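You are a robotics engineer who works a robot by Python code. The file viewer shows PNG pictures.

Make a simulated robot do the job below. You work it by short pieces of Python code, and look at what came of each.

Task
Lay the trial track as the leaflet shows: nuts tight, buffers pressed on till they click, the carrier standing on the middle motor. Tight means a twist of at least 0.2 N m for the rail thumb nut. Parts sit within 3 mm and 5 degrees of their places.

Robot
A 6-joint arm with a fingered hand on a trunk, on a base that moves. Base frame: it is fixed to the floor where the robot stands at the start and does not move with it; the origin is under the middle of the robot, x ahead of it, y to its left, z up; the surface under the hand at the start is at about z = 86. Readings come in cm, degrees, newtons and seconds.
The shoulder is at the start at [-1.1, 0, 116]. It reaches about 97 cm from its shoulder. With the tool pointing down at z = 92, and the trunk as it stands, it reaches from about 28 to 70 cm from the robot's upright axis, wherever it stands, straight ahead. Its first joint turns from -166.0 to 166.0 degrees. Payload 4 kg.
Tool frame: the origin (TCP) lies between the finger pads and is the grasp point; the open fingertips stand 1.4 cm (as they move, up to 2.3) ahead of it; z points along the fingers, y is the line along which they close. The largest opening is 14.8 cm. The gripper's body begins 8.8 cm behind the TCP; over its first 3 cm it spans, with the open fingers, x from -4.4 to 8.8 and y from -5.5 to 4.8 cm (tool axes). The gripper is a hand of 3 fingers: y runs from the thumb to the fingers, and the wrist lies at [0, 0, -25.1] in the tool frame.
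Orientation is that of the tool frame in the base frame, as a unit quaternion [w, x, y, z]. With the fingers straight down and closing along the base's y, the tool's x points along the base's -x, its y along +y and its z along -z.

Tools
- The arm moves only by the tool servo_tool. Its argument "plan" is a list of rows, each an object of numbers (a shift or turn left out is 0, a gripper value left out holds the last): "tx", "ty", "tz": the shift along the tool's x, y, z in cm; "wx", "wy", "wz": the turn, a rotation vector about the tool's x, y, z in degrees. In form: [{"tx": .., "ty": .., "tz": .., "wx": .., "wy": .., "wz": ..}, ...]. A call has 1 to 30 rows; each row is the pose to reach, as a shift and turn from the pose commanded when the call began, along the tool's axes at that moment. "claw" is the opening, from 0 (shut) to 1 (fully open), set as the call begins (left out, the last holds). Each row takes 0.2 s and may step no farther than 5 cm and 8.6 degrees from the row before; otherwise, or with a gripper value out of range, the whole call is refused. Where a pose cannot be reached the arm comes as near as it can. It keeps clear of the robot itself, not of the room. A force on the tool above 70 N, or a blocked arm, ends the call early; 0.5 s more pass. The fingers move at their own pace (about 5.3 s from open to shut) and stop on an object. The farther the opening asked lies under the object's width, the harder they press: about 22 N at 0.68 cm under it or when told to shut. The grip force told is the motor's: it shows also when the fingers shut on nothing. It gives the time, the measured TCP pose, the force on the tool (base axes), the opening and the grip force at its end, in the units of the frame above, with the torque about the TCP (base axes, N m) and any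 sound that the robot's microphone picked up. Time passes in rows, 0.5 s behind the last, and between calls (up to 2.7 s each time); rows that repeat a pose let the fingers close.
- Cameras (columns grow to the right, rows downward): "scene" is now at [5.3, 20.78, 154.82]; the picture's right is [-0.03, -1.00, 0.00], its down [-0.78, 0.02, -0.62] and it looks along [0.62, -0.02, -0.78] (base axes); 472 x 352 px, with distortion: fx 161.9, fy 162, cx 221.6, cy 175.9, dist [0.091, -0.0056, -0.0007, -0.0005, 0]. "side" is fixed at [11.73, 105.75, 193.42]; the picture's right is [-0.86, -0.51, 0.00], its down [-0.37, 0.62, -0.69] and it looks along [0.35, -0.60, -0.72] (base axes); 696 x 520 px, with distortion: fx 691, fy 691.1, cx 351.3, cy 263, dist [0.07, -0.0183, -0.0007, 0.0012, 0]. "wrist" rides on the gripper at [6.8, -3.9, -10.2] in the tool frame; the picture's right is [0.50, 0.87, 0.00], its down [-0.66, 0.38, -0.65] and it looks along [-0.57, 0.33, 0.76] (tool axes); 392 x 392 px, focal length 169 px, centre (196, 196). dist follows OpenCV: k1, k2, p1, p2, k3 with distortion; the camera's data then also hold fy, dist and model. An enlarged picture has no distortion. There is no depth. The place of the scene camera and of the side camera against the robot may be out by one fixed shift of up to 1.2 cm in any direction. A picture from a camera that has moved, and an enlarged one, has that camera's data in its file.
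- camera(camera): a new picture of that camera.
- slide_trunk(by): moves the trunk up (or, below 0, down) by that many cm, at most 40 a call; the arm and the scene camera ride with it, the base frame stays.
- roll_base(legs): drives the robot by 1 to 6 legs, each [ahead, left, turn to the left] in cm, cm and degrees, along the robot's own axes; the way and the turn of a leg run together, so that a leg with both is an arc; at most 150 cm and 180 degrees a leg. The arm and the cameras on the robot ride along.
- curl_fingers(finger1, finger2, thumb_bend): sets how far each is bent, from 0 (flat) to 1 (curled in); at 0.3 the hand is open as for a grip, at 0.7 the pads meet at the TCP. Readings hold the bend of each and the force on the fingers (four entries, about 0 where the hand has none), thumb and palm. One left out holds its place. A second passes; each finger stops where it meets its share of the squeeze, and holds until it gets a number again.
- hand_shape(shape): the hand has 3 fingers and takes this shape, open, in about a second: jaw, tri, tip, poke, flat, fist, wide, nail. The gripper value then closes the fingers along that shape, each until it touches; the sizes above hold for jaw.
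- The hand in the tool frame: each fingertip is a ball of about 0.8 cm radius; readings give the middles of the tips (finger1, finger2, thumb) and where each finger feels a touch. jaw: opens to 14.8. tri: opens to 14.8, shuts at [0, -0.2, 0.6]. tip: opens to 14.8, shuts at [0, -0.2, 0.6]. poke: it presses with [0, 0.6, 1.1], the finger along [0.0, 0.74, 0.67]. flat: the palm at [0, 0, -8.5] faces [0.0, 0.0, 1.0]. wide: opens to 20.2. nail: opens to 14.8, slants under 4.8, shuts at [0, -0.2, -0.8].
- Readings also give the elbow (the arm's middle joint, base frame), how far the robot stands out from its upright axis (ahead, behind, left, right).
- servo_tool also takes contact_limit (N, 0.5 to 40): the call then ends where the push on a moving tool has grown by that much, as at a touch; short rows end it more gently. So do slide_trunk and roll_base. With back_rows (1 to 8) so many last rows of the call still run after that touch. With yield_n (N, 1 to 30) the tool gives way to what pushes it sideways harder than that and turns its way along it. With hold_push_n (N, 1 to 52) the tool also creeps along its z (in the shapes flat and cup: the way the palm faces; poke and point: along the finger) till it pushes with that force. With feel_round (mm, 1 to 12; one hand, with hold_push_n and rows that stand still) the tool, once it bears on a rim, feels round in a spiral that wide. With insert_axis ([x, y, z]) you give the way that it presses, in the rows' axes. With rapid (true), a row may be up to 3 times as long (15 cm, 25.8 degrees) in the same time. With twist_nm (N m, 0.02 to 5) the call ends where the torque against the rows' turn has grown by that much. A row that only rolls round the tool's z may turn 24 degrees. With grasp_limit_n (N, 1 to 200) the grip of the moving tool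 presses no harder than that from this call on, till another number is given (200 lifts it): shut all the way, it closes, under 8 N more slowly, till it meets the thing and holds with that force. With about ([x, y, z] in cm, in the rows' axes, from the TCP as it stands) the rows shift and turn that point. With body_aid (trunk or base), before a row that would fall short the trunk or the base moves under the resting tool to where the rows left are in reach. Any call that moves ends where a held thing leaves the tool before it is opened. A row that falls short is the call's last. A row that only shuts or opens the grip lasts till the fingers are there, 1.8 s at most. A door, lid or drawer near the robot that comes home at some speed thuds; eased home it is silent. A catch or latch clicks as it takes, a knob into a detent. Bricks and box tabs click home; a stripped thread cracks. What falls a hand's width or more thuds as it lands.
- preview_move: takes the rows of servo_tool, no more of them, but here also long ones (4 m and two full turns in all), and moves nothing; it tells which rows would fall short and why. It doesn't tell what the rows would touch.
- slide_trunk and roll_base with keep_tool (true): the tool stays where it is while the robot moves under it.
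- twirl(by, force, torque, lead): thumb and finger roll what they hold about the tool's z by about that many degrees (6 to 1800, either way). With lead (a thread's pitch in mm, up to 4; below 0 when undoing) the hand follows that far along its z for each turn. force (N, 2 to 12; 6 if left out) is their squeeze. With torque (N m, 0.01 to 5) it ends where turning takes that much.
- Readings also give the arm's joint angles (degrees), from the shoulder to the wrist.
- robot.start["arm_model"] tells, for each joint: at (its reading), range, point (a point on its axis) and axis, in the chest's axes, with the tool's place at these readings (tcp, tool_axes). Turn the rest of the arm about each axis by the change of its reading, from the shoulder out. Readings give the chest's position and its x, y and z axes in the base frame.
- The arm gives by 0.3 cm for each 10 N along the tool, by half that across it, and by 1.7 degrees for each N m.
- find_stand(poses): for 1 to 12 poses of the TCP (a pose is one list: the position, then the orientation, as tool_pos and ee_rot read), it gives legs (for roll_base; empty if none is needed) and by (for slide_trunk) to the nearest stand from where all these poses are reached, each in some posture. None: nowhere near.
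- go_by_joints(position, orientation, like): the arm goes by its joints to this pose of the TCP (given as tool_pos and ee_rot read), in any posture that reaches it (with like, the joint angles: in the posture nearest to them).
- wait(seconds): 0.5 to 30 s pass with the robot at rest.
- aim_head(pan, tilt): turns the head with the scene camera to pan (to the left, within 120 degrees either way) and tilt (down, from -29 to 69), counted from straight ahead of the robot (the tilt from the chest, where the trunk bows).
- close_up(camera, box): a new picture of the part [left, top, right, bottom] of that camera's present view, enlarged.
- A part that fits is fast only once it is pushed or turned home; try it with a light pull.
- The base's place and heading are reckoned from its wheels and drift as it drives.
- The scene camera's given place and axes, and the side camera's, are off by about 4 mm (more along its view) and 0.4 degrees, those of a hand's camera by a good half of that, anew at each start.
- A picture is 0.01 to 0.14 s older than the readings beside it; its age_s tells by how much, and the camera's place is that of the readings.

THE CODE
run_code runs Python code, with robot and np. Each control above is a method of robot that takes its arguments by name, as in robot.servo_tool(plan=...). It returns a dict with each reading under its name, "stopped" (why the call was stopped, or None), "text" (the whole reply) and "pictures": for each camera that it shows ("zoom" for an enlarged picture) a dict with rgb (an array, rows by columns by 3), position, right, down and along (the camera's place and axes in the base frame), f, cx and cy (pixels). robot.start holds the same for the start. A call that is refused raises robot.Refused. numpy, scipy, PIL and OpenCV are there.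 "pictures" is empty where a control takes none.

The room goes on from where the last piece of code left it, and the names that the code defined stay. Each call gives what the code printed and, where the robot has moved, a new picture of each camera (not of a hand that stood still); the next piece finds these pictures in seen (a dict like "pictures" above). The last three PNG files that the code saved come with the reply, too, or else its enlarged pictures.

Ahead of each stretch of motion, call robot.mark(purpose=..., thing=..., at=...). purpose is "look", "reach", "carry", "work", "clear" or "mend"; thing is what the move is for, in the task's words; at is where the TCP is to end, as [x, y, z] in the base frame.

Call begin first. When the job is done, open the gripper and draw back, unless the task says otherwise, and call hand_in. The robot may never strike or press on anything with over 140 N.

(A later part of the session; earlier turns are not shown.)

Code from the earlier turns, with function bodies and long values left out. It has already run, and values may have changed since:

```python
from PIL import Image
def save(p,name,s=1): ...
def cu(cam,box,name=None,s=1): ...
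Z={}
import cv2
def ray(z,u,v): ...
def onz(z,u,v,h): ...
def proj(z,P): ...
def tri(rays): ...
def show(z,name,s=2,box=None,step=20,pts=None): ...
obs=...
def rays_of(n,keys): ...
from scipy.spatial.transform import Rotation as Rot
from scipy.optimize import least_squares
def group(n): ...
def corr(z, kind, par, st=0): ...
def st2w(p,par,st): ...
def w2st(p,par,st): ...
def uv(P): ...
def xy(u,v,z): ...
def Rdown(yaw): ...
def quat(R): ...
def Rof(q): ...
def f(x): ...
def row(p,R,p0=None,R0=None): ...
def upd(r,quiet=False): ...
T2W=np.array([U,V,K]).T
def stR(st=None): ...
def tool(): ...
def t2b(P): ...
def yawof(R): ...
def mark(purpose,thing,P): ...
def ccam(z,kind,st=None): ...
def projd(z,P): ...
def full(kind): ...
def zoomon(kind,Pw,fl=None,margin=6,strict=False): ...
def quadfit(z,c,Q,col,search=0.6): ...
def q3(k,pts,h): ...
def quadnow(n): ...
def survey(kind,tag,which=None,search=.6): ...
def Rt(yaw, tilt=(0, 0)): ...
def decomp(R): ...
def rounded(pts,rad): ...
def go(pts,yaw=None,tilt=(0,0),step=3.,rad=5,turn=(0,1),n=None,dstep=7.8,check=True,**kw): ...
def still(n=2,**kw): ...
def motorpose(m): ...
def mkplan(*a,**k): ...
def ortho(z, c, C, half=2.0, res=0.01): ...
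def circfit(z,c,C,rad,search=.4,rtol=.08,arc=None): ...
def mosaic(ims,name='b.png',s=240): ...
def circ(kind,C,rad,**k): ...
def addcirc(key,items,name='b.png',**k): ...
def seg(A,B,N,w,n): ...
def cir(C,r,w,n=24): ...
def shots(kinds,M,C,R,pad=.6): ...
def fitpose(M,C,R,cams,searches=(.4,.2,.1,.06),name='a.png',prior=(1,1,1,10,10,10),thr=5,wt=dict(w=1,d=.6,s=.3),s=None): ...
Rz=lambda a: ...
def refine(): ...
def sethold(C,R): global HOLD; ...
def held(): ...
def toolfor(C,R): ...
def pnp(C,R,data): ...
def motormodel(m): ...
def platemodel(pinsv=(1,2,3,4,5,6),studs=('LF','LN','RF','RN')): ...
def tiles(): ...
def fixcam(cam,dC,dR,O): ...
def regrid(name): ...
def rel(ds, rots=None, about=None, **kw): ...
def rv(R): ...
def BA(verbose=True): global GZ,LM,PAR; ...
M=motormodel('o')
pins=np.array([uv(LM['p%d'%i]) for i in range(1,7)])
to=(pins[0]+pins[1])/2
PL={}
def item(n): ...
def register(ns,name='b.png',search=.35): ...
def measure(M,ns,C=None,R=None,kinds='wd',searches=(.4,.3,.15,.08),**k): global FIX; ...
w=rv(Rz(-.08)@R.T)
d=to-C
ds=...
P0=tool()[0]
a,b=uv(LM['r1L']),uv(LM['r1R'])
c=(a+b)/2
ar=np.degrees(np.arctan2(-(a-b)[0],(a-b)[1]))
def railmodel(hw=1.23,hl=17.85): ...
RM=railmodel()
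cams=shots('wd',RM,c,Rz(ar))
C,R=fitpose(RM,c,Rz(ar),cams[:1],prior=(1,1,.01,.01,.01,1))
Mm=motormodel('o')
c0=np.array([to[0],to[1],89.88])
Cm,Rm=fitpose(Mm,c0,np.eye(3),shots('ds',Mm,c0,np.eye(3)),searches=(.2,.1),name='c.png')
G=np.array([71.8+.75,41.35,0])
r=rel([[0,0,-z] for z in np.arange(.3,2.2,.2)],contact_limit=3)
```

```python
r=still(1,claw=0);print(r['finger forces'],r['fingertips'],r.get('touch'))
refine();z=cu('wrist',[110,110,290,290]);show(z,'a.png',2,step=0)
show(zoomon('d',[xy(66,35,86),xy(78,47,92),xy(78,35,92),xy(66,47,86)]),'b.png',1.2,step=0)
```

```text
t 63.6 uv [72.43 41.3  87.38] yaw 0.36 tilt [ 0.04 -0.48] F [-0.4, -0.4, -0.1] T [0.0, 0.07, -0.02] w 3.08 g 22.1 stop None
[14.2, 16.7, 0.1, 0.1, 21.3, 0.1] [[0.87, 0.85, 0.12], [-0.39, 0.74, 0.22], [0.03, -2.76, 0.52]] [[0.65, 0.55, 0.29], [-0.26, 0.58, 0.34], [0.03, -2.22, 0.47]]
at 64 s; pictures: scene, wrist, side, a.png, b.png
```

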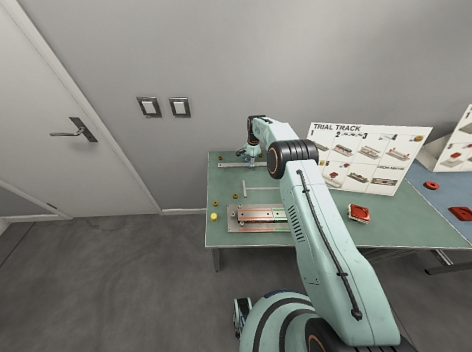

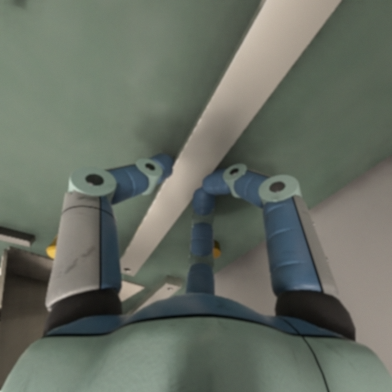

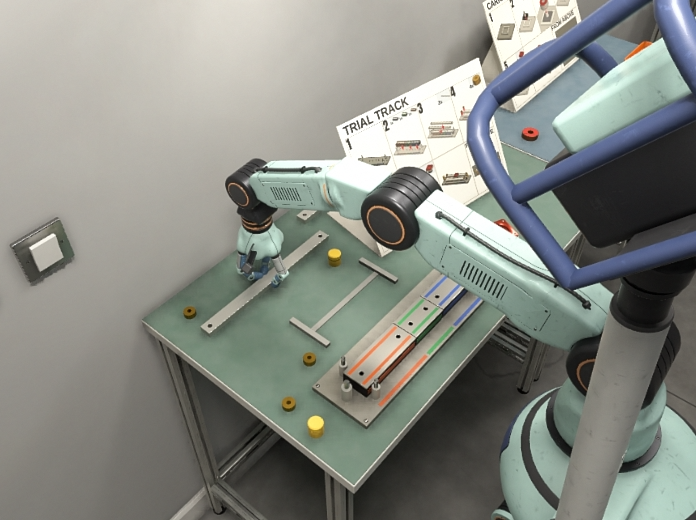

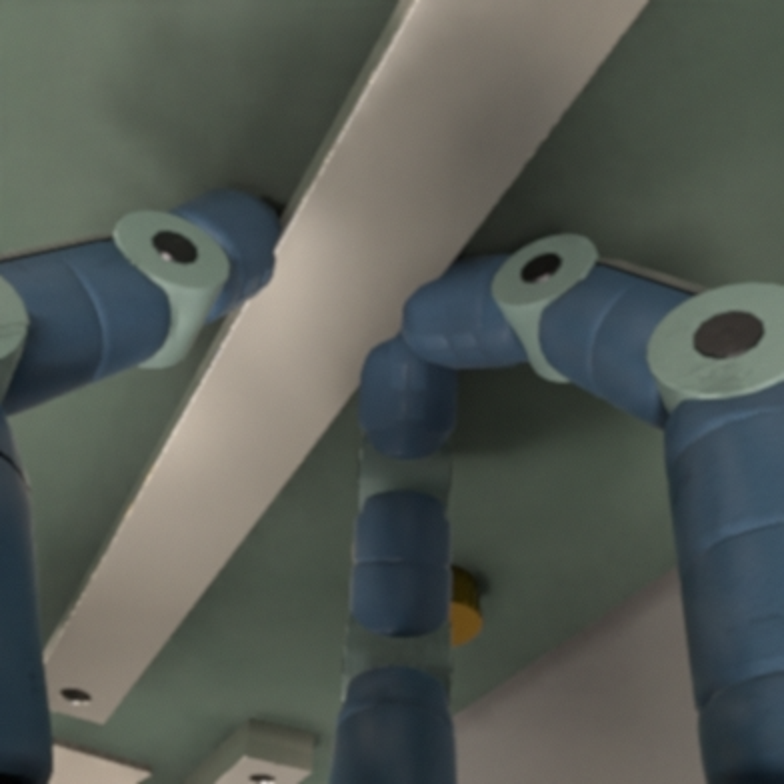

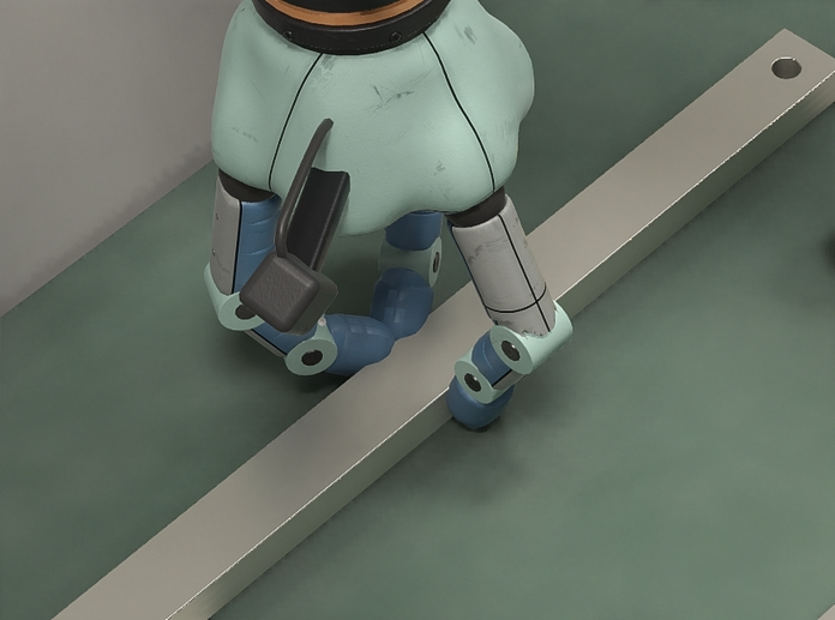

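```python
mark('mend','first rail',tool()[0])
def fing(r): print(r['finger forces'],r['fingertips'],r.get('touch'),r['bend'])
r=upd(robot.curl_fingers(finger1=.545,finger2=.545));fing(r)
r=upd(robot.curl_fingers(thumb_bend=.75));fing(r)
refine();z=cu('wrist',[110,110,290,290]);show(z,'a.png',2,step=0)
show(zoomon('d',[xy(66,35,86),xy(78,47,92),xy(78,35,92),xy(66,47,86)]),'b.png',1.2,step=0)
```

```text
t 64.9 uv [72.45 41.31 87.42] yaw 0.37 tilt [ 0.2  -0.47] F [-0.2, 0.4, 0.4] T [-0.01, 0.0, 0.0] w 4.31 g 0.5 stop None
[0.0, 0.0, 0.1, 0.0, 0.8, 0.0] [[2.89, 2.18, -0.11], [-2.61, 1.98, 0.27], [-0.01, -2.91, 0.53]] [None, None, [0.0, -2.23, 0.45]] [0.56, 0.58, 0.58]
t 65.8 uv [72.4  41.38 87.61] yaw 0.37 tilt [ 0.12 -0.4 ] F [-0.8, 0.6, 2.9] T [0.03, 0.06, 0.02] w 3.85 g 1.9 stop None
[0.1, 0.0, 0.0, 0.0, 3.3, 0.1] [[3.17, 2.2, -0.13], [-3.1, 2.4, 0.29], [-0.04, -1.94, 0.73]] [None, None, [0.22, -1.97, 1.45]] [0.55, 0.54, 0.65]
at 66 s; pictures: scene, wrist, side, a.png, b.png
```

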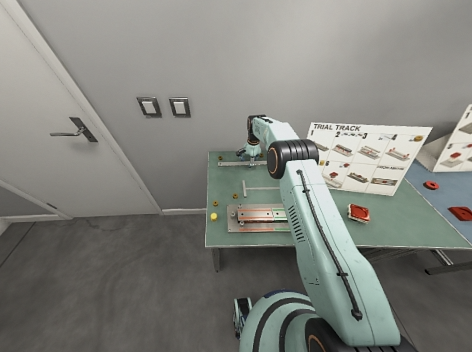

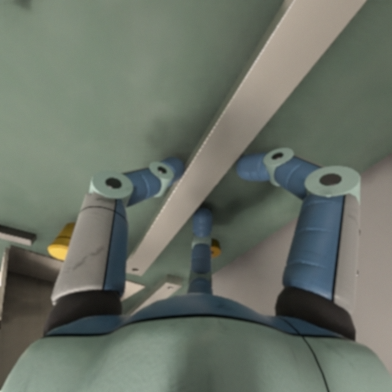

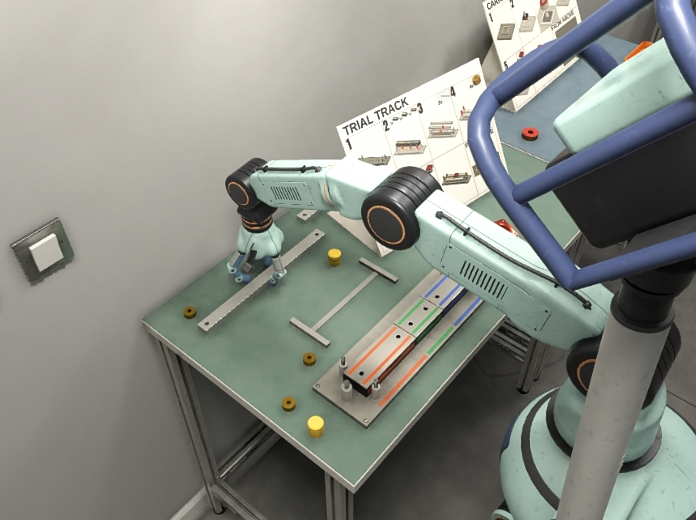

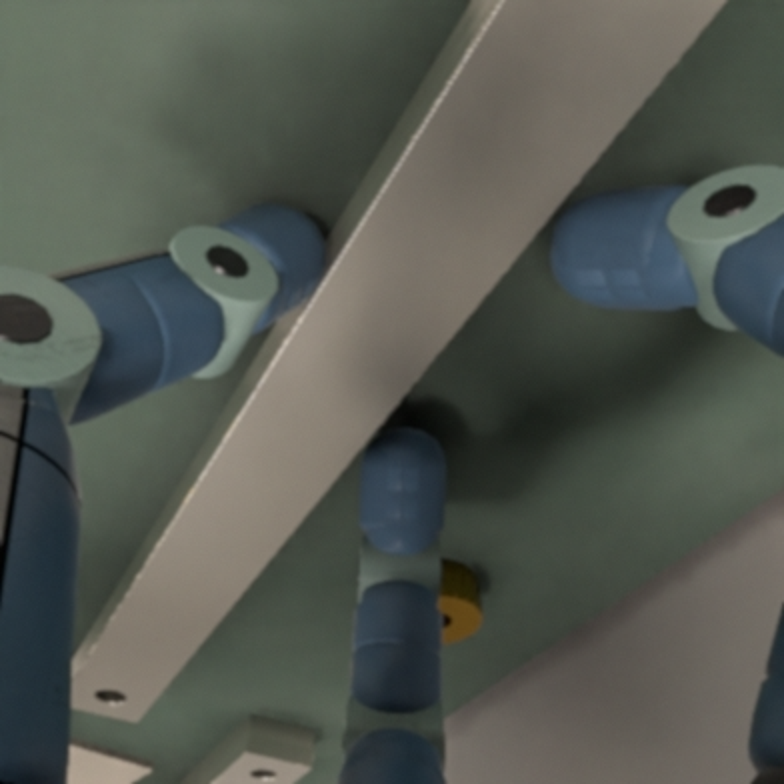

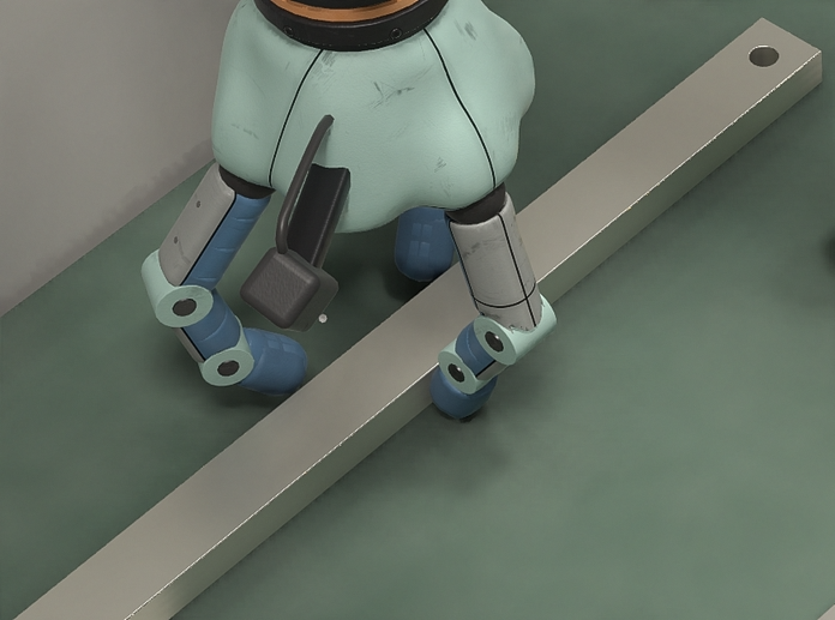

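```python
r=robot.camera(camera='wrist');print(r['text'])
r=robot.preview_move(plan=[dict(tx=0.)]);print(r['text'])
```

```text
taken
every row is in reach
fingertips at the last pose, as now bent (base frame): [[81.1, 31.3, 87.6], [80.3, 25.1, 87.2], [76.5, 28.9, 86.8]]
at 66 s; pictures: scene, wrist, side
```

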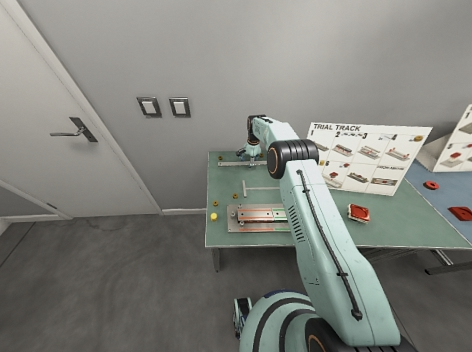

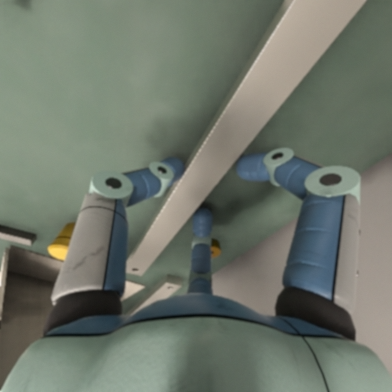

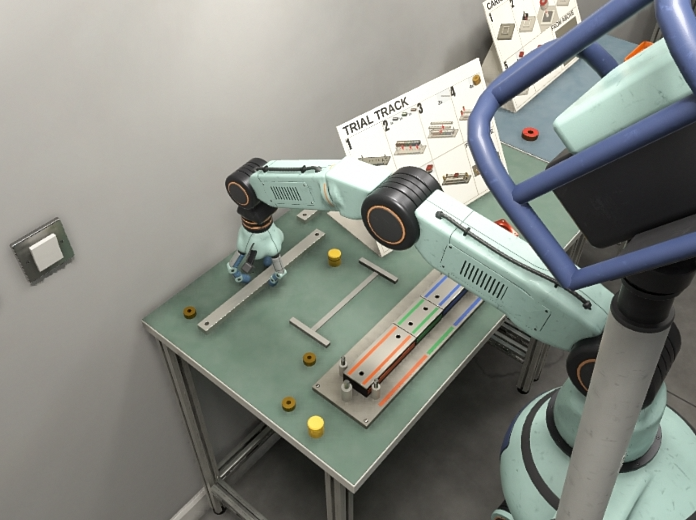

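```python
def railshots(kinds,C,R):
    out=[]
    for k in kinds:
        fl=full(k)
        for (a,b) in ([(-18,-9),(9,18)] if k!='w' else [(-18,-8),(-8,2),(2,10)]):
            P=np.array([[x,y,0] for x in(-1.6,1.6) for y in(a,b)])@R.T+C;z=zoomon(k,P@T2W.T,fl)
            if z is not None: out.append((k,z,ccam(z,k)))
    return out
import re
_lsq=least_squares
def BA2(verbose=True):
    # as BA, with the touched table height as a further measurement
    global least_squares
    gs=sorted({group(n) for k in obs for n in obs[k][1]});j=gs.index('table')-len(gs)
    least_squares=lambda f,x0,**k:_lsq(lambda x:np.r_[f(x),(x[j]-86.0)/.06],x0,**k)
    try: BA(verbose)
    finally: least_squares=_lsq
BA2()
def remotors():
    global pins
    pins=np.array([uv(LM['p%d'%i]) for i in range(1,7)])
for n in PL: PL[n]=(PL[n][0]+(uv(LM['p3'])-pins[2]),.465,None)
remotors()
print([ (n,uv(LM[n])) for n in('stLN','stRN','stLF','stRF','r1L','r1R')])
c=np.array([72.6,41.35,GZ['rail']]);C,R=fitpose(RM,c,Rz(.5),railshots('d',c,Rz(.5)),searches=(.7,.4,.2,.1),prior=(1,1,.01,.01,.01,2),s=.8)
P0=tool()[0];print(P0)
du=C[0]+1.23+.85-2.05-P0[0];print(du)
r=rel([[0,0,.1],[0,0,.1],[du*.5,0,.1],[du,0,.1],[du,0,.1],[du,0,.1]],claw=.45);fing(r)
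```

```text
{'d': [0.17, -0.05, -0.29, 0.37, -0.16, 0.03], 's': [-0.05, -0.18, 0.27, -0.08, -0.02, 0.24], 'w': [-0.07, 0.02, -0.06, -0.03, -0.11, 0.06], 'shift': [0.03, 0.12, 0.64], 'st1': [-0.22, -0.06, 0.43]}
{'buf': 88.89, 'car': 90.24, 'lfBL': 86.25, 'motor': 88.91, 'nut': 87.14, 'pin': 88.34, 'plate': 87.1, 'post': 92.14, 'rail': 87.33, 'screw': 87.28, 'stud': 92.36, 'table': 85.99} sd z 0.06
{'dA': 0.03, 'dB': 0.02, 'sA': 0.07, 'sB': 0.05, 'wA': 0.04, 'dC': 0.02, 'dD': 0.03, 'sC': 0.11, 'sD': 0.1, 'dE': 0.01, 'd3': 0.02, 's1': 0.02, 'dF': 0.01, 'sF': 0.04, 'wF': 0.01, 'd1': 0.01, 'w1': 0.01, 'w2': 0.01, 'w3': 0.0, 'w4': 0.0, 'w5': 0.01, 'w6': 0.01}
[('stLN', array([36.11, 49.72, 92.36])), ('stRN', array([36.05, 16.6 , 92.36])), ('stLF', array([43.78, 49.71, 92.36])), ('stRF', array([43.75, 16.63, 92.36])), ('r1L', array([71.63, 57.85, 87.33])), ('r1R', array([71.97, 24.7 , 87.33]))]
dd C [72.45 41.47 87.33] rot [-0.   -0.    0.63] inl 80 / 328
[72.38 41.37 87.61]
0.09917601873375759
t 67.4 uv [72.63 41.35 87.59] yaw 0.38 tilt [ 0.12 -0.4 ] F [0.1, -0.5, 0.7] T [0.0, 0.0, 0.0] w 6.69 g 0.0 stop None
[0.5, 0.1, 0.1, 0.0, 0.1, 0.1] [[3.57, 2.01, 0.64], [-3.6, 2.03, 0.51], [0.01, -4.15, 0.5]] [[3.69, 1.9, 1.53], None, None] [0.52, 0.52, 0.52]
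at 67 s; pictures: scene, wrist, side, a.png
```

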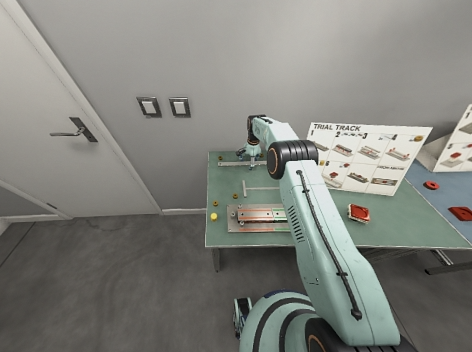

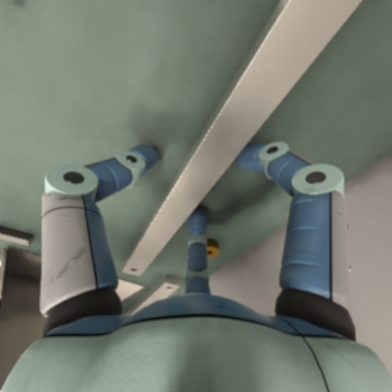

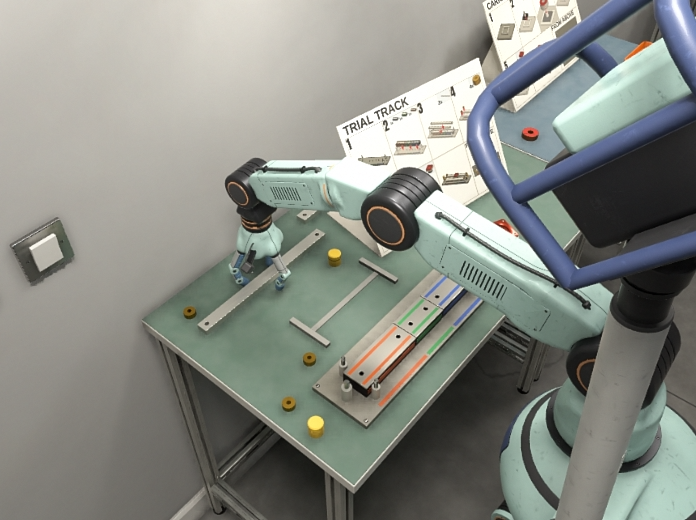

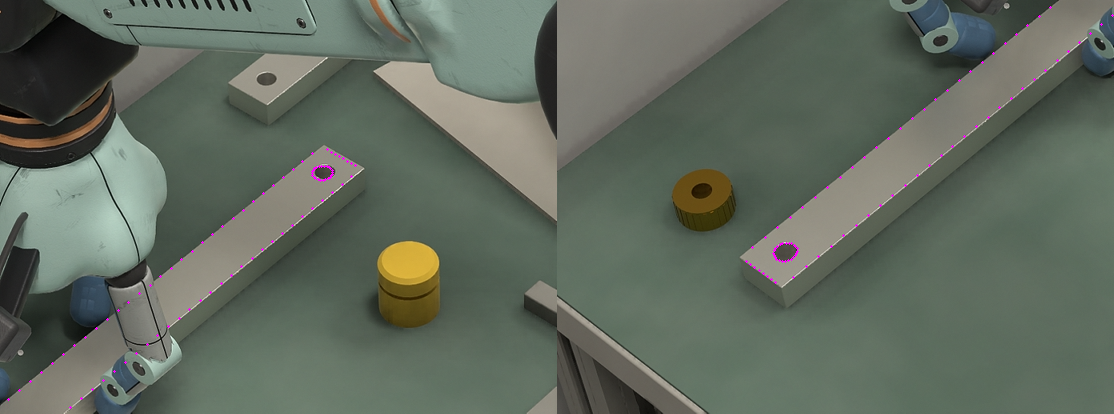

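```python
r=upd(robot.curl_fingers(thumb_bend=.78));fing(r)
refine();z=cu('wrist',[110,110,290,290]);show(z,'a.png',2,step=0)
```

```text
t 68.7 uv [72.6  41.35 87.61] yaw 0.38 tilt [ 0.12 -0.4 ] F [-0.7, -0.3, 0.8] T [-0.01, -0.02, 0.0] w 3.66 g 9.4 stop None
[4.3, 4.5, 0.0, 0.0, 10.7, 0.0] [[3.64, 2.51, 0.59], [-3.59, 2.48, 0.64], [0.04, -1.2, 0.77]] [[3.56, 1.9, 0.59], [-3.57, 1.93, 0.62], [0.04, -0.78, 0.72]] [0.51, 0.51, 0.68]
at 69 s; pictures: scene, wrist, side, a.png
```

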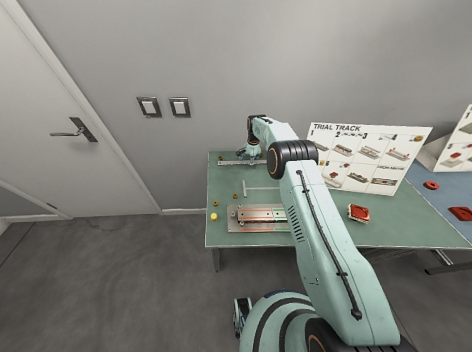

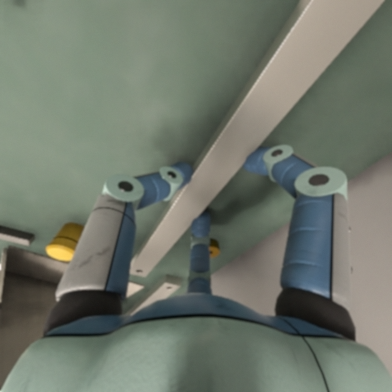

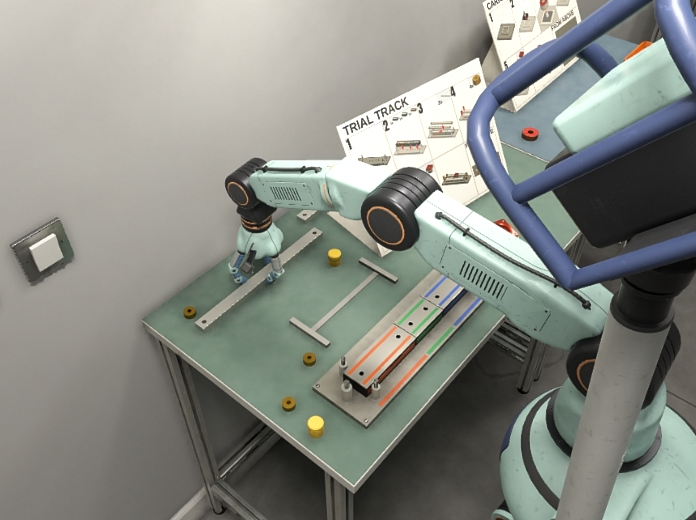

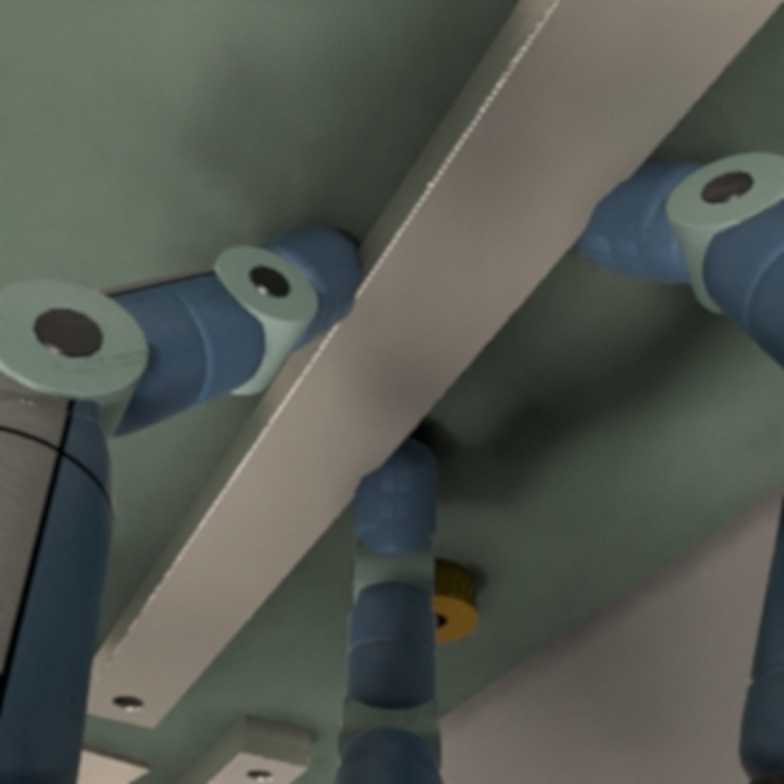

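```python
tn=(uv(LM['stLN'])+uv(LM['stRN']))/2;an=np.degrees(np.arctan2(-(uv(LM['stLN']-LM['stRN']))[0],33.1));print(tn,an)
mark('carry','first rail',[tn[0]-.6,tn[1],92])
r=rel([[0,0,z] for z in(.3,.8,1.4,2.0)]);fing(r)
refine();P0,R0=tool();C=P0+R0@[0,.65,.35];R=Rz(.4)
cams=railshots('wd',C,R)
C,R=fitpose(RM,C,R,cams[3:],searches=(.5,.3,.15),prior=(.2,.2,.1,2,2,2),s=.7)
C,R=fitpose(RM,C,R,cams,searches=(.3,.15,.1),prior=(.3,.3,.3,2,3,2),s=None);sethold(C,R)
im=np.array(Image.open('a.png'));Image.fromarray(im[:,:1680]).save('a.png');Image.fromarray(im[:,1680:]).save('b.png')
```

```text
[36.08 33.16 92.36] -0.10345907649597023
t 69.9 uv [72.75 41.29 89.42] yaw 0.38 tilt [ 0.04 -0.48] F [-0.9, 0.1, -3.3] T [0.02, 0.04, -0.01] w 3.72 g 8.5 stop None
[4.2, 4.2, 0.0, 0.0, 8.3, 0.0] [[3.64, 2.51, 0.59], [-3.59, 2.48, 0.64], [0.02, -1.32, 0.75]] [[3.58, 1.9, 0.59], [-3.59, 1.85, 0.65], [-0.07, -0.68, 0.66]] [0.51, 0.51, 0.69]
dd C [73.2  41.33 89.06] rot [-0.49 -4.02  0.14] inl 154 / 328
wwwdd C [73.18 41.43 89.1 ] rot [ 0.14 -4.81  0.63] inl 198 / 820
in hand [0.13 0.43 0.32]
at 70 s; pictures: scene, wrist, side, a.png, b.png
```

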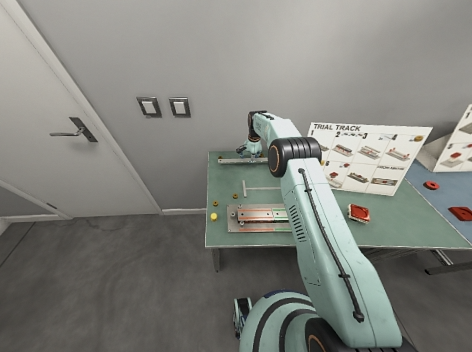

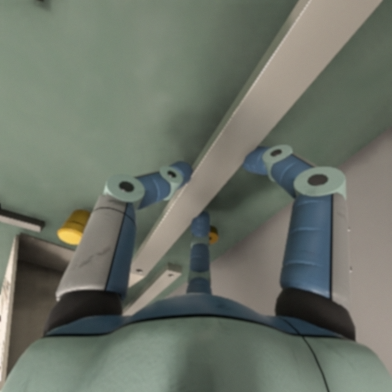

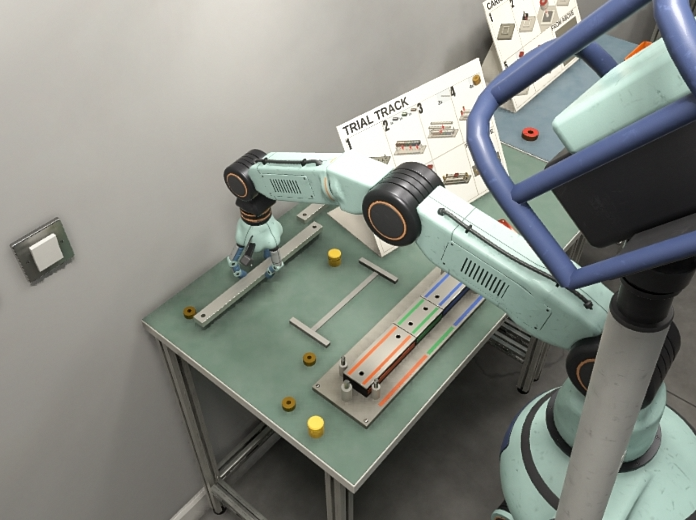

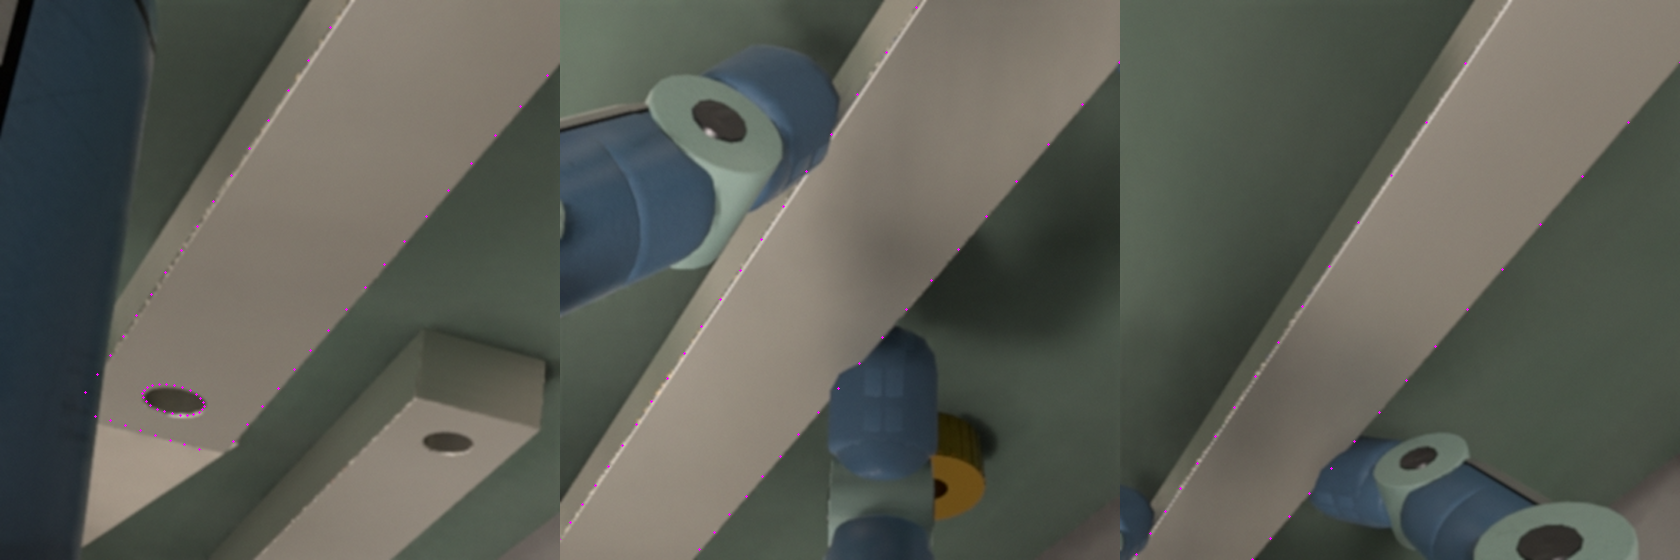

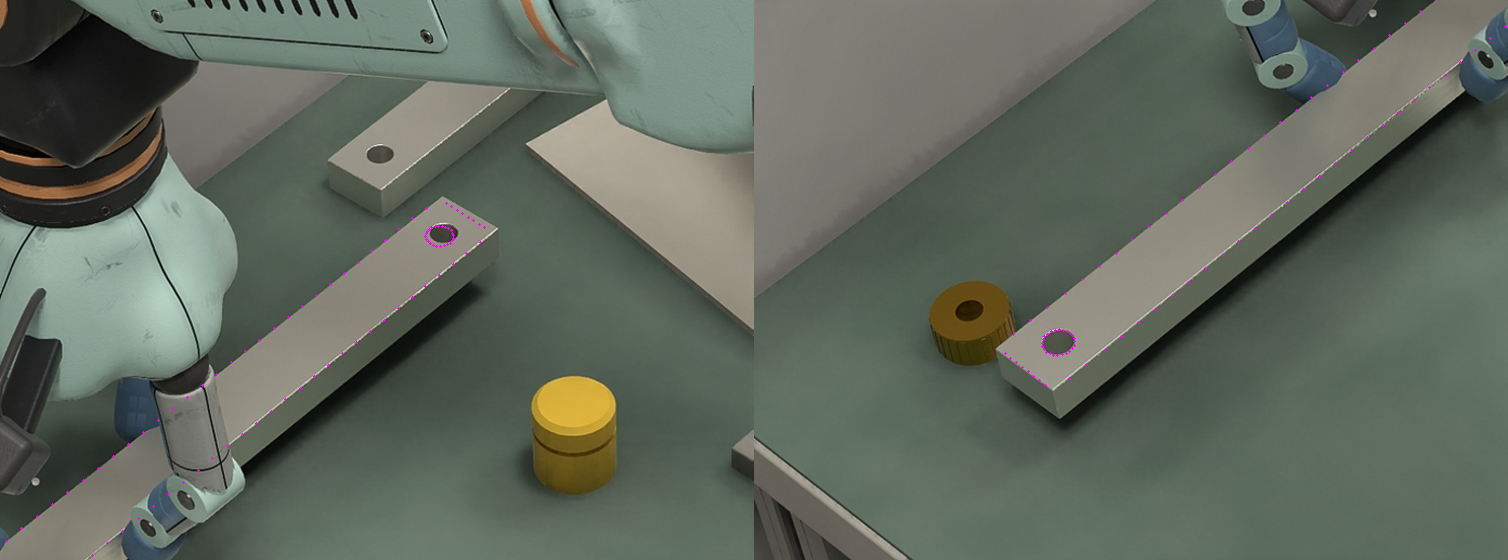

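```python
def railmodel(hw=1.22,hl=17.9,hh=16.55):
    M=[]
    for s in(-1,1):
        M+=seg([s*hw,-hl+.3,0],[s*hw,hl-.3,0],[s,0,0],None,50)+seg([-1,s*hl,0],[1,s*hl,0],[0,s,0],None,8)+cir([0,s*hh,0],.475,[-.5]*3,36)
    M+=seg([-1.25,-hl+.3,-1.33],[-1.25,hl-.3,-1.33],[0,0,-1],None,30)+seg([-1,hl+.03,-1.33],[1,hl+.03,-1.33],[0,0,-1],None,8)
    return M
RM=railmodel()
P,Rr=toolfor([tn[0],tn[1],94.5],Rz(an));y,t=decomp(Rr);print(P,y,t)
P0=tool()[0]
r=go([[P0[0]-3,P0[1],95.5],[51,P0[1]-1,96],P+[1,.3,1],P],yaw=y,tilt=t,rad=7,turn=(.1,.9),step=2.4);fing(r)
show(full('w'),'a.png',2,step=0)
```

```text
[35.68 33.03 94.86] -0.16137843148247047 [-4.78 -0.46]
t 74.4 uv [35.55 33.13 94.96] yaw -0.36 tilt [-4.85 -0.23] F [0.5, -0.5, -3.4] T [0.01, 0.05, 0.02] w 3.68 g 8.4 stop None
[4.3, 4.2, 0.0, 0.0, 8.3, 0.0] [[3.64, 2.51, 0.59], [-3.59, 2.48, 0.64], [0.02, -1.32, 0.75]] [[3.61, 1.86, 0.57], [-3.55, 1.91, 0.56], [0.01, -0.78, 0.64]] [0.51, 0.51, 0.69]
at 74 s; pictures: scene, wrist, side, a.png
```

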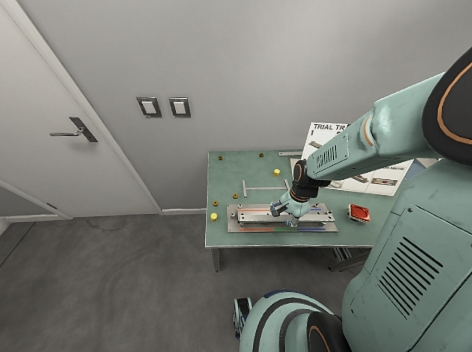

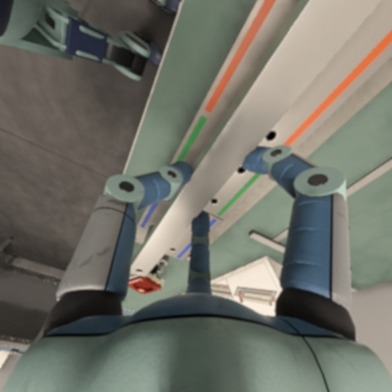

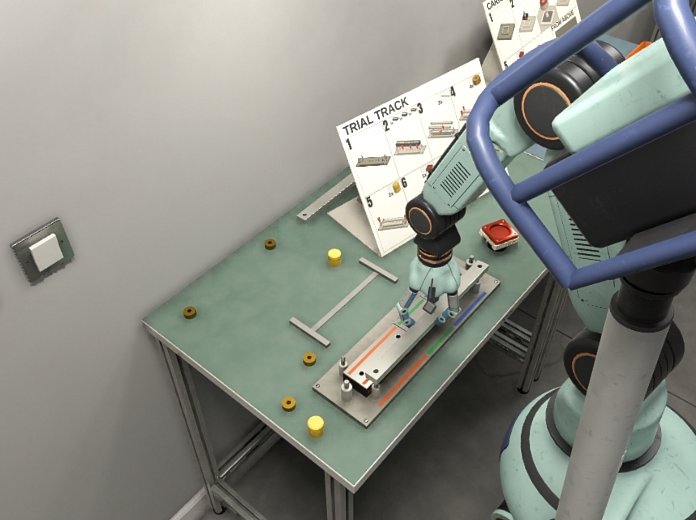

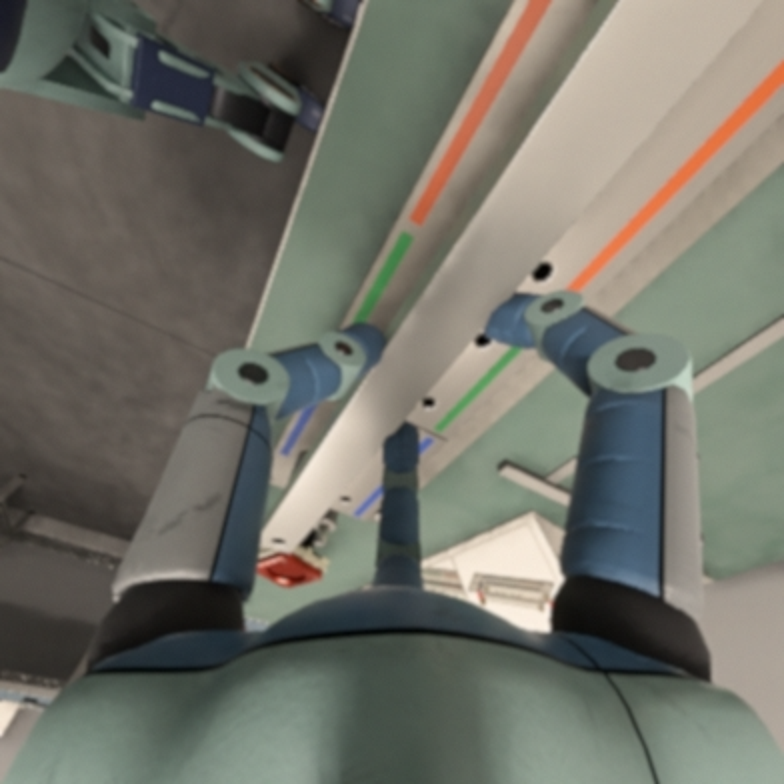

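```python
def register(ns,name='b.png',search=.35,kind='w'):
    pts=[];ims=[]
    for n in ns:
        Cc,rad,w=item(n);Cs,r_,Oi=circ(kind,Cc,rad,search=search,rtol=.03);ims.append(Oi);pts.append((Cc,Cs))
    REGIMS.extend(ims)
    if name: mosaic(ims,name,160)
    E=T2W.T@ccam(full(kind),kind)['position'];O=tool()[0] if kind=='w' else np.mean([p[0] for p in pts],0)
    def f(x):
        Rp=Rot.from_rotvec(np.radians(x[3:])).as_matrix();o=[]
        for A,B in pts:
            d=(B-E)/np.linalg.norm(B-E);q=Rp@(A-O)+O+x[:3]-E;o.append((q-d*(q@d))/.02)
        return np.r_[np.concatenate(o),x/[.15,.15,.15,.2,.2,.2]]
    s=least_squares(f,np.zeros(6),loss='cauchy',f_scale=2);x=s.x
    print('reg',kind,x,{n:round(float(np.linalg.norm(s.fun[3*i:3*i+3])*.02),2) for i,n in enumerate(ns)})
    return x[:3],Rot.from_rotvec(np.radians(x[3:])).as_matrix(),O
REGIMS=[]
def seeray(kind,C,rad,fix=None,**k):
    Cs,r_,Oi=circ(kind,C,rad,**k);REGIMS.append(Oi);E=T2W.T@ccam(full(kind),kind)['position']
    if fix is not None:
        dC,Rp,O=fix;Cs=Rp.T@(Cs-O-dC)+O;E=Rp.T@(E-O-dC)+O
    return E,(Cs-E)/np.linalg.norm(Cs-E)
def sheet(name='b.png',s=130,n=10):
    ims=[cv2.resize(i,(s,s),interpolation=cv2.INTER_AREA) for i in REGIMS];REGIMS.clear()
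    n=min(n,len(ims));ims+=[ims[0]*0]*(-len(ims)%n)
    Image.fromarray(np.vstack([np.hstack(ims[i:i+n]) for i in range(0,len(ims),n)])).save(name)
refine();C,R=held();print(C,rv(R))
fd=register(['MoL','MoR','MbR'],None,kind='d');fs=register(['MoL','MbR','nC','nD'],None,kind='s');fw=register(['MoR','MgL','MgR','MbR'],None)
HH=[]
for s,st in((1,'stLN'),(-1,'stRN')):
    h=C+R@[0,s*16.55,0];rs=[seeray('d',h,.475,search=.5,rtol=.03),seeray('s',h,.475,fs,search=.5,rtol=.03)]
    print(tri(rs))
    if s<0: rs.append(seeray('w',h,.475,fw,search=.6,rtol=.03));print(tri(rs),tri([rs[0],rs[2]]))
    HH.append(tri(rs)[0]);print(st,uv(LM[st]))
sheet()
```

```text
[35.95 33.26 94.6 ] [ 0.27 -0.04 -0.24]
reg d [-0.02 -0.01 -0.02  0.04  0.   -0.04] {'MoL': 0.01, 'MoR': 0.01, 'MbR': 0.0}
reg s [ 0.06 -0.   -0.04 -0.06  0.04 -0.01] {'MoL': 0.01, 'MbR': 0.0, 'nC': 0.01, 'nD': 0.01}
reg w [ 0.03  0.09  0.02 -0.05 -0.01  0.02] {'MoR': 0.01, 'MgL': 0.01, 'MgR': 0.0, 'MbR': 0.0}
(array([36.25, 49.69, 94.62]), [0.0036516871560508322, 0.0036516871560587677])
stLN [36.11 49.72 92.36]
(array([36.18, 16.36, 94.35]), [0.004028688705723688, 0.004028688705723569])
(array([36.11, 16.49, 94.51]), [0.016084635334161393, 0.014801993964283711, 0.00894379627410508]) (array([36.1 , 16.53, 94.53]), [0.004192158284647632, 0.004192158284646613])
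stRN [36.05 16.6  92.36]
at 74 s; pictures: b.png
```

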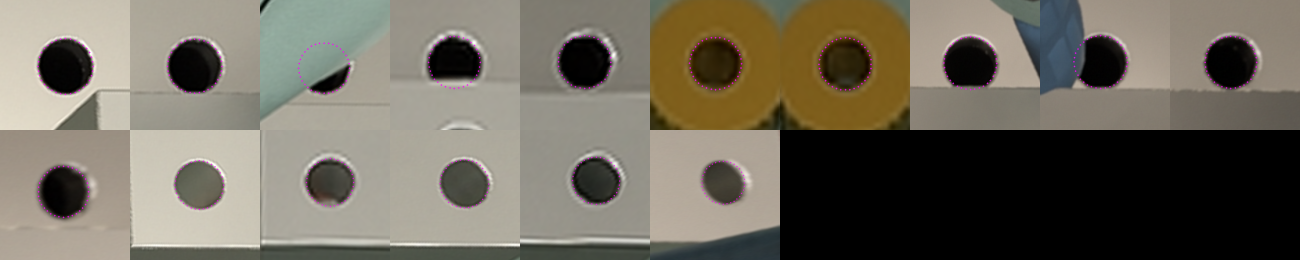

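```python
C=np.array([36.175,33.1,94.57]);w=np.array([-.15,0,.155]);d=np.array([-.095,.06,0])
ds=[d+[0,0,-z] for z in(.15,.4,.65,.85,1.05,1.3,1.6,1.9,2.2,2.5,2.8,3.05,3.25,3.45)]
r=rel(ds,[w]*len(ds),about=C,contact_limit=5);fing(r)
refine();C,R=held();print(C)
show(zoomon('d',[xy(33,46,88),xy(40,53,93)]),'a.png',1,step=0);show(zoomon('d',[xy(33,13,88),xy(40,20,93)]),'b.png',1,step=0)
```

```text
t 76.8 uv [35.47 33.21 93.34] yaw -0.29 tilt [-4.77 -0.31] F [0.8, -0.4, -1.9] T [-0.01, 0.03, -0.01] w 3.68 g 8.8 stop stopped in row 9: the force on the tool changed by as much as was asked; the commanded pose now lies on the row's line, as far along as the tool got
[4.4, 4.6, 0.0, 0.1, 8.7, 0.0] [[3.64, 2.51, 0.59], [-3.59, 2.48, 0.64], [0.02, -1.32, 0.75]] [[3.58, 1.83, 0.64], [-3.6, 1.91, 0.58], [-0.03, -0.67, 0.67]] [0.51, 0.51, 0.69]
[35.87 33.33 92.98]
at 77 s; pictures: scene, wrist, side, a.png, b.png
```

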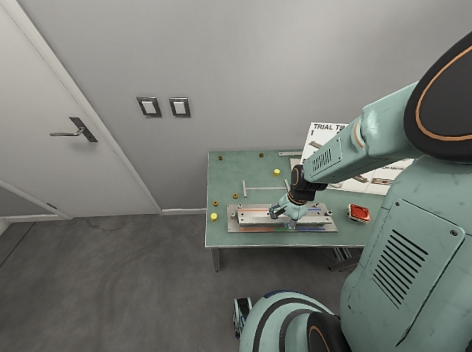

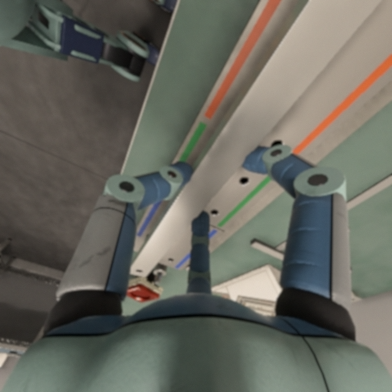

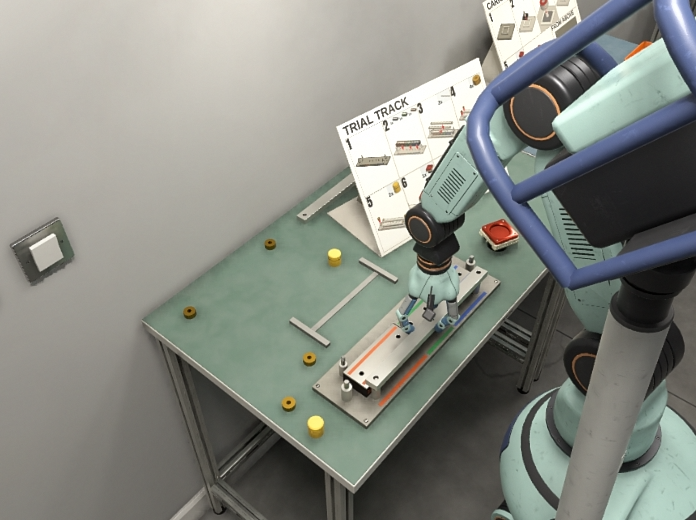

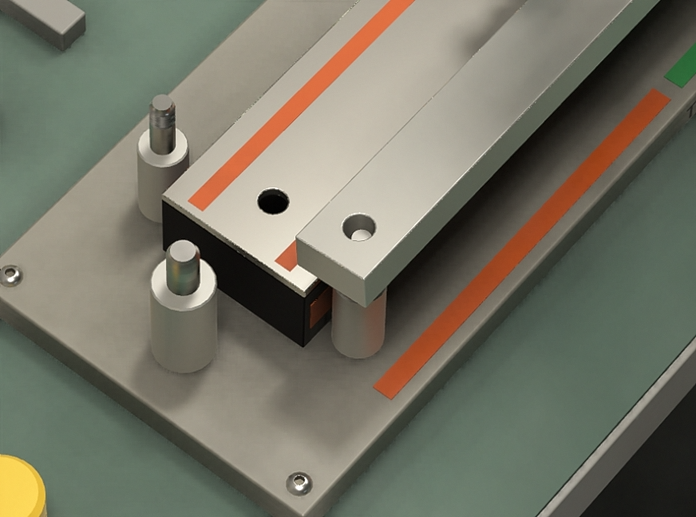

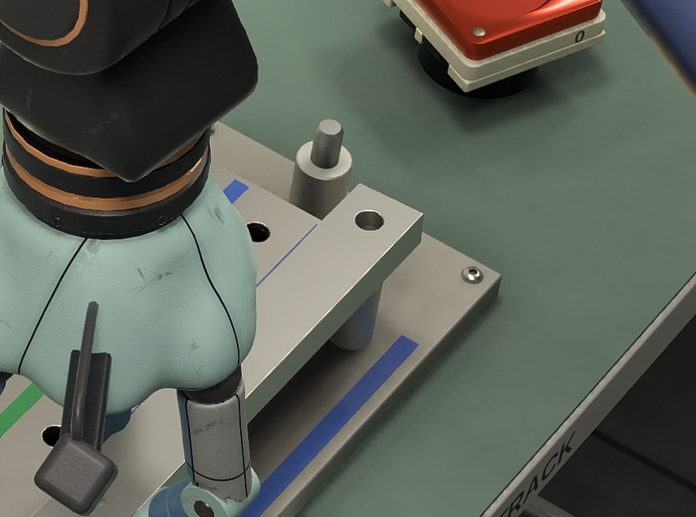

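```python
fs=register(['MoL','MbR','nC','nD'],None,kind='s');fw=register(['MgL','MgR','MbR'],None)
for s,st in((1,'stLN'),(-1,'stRN')):
    h=C+R@[0,s*16.55,0];rs=[seeray('d',h,.475,search=.5,rtol=.03),seeray('s',h,.475,fs,search=.5,rtol=.03)]
    print(tri(rs))
    if s<0: rs.append(seeray('w',h,.475,fw,search=.6,rtol=.03));print(tri(rs),tri([rs[0],rs[2]]))
    print(st,uv(LM[st]))
sheet()
C=np.array([36.08,33.16,92.95]);cams=[fixcam(c_,*fw) for c_ in railshots('wd',C,R)]
C,R=fitpose(RM,C,Rz(-.1),cams,searches=(.25,.15,.1),prior=(.1,.1,.3,1,5,.3),s=None)
im=np.array(Image.open('a.png'));Image.fromarray(im[:,:1680]).save('a.png');Image.fromarray(im[:,1680:]).save('c.png')
```

```text
reg s [ 0.06 -0.   -0.04 -0.08 -0.06  0.02] {'MoL': 0.01, 'MbR': 0.0, 'nC': 0.01, 'nD': 0.0}
reg w [ 0.08  0.07  0.09 -0.08 -0.02  0.05] {'MgL': 0.0, 'MgR': 0.0, 'MbR': 0.0}
(array([36.12, 49.8 , 92.88]), [0.018243979115233417, 0.01824397911523349])
stLN [36.11 49.72 92.36]
(array([36.14, 16.47, 92.69]), [0.004861817363248849, 0.004861817363246724])
(array([36.07, 16.6 , 92.87]), [0.01802784341050214, 0.014368391308281927, 0.004284469272670816]) (array([36.06, 16.64, 92.89]), [0.0026283136882738825, 0.0026283136882787167])
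stRN [36.05 16.6  92.36]
wwwdd C [36.02 33.29 92.95] rot [-0.08  3.72 -0.1 ] inl 236 / 1130
at 77 s; pictures: b.png, a.png, c.png
```

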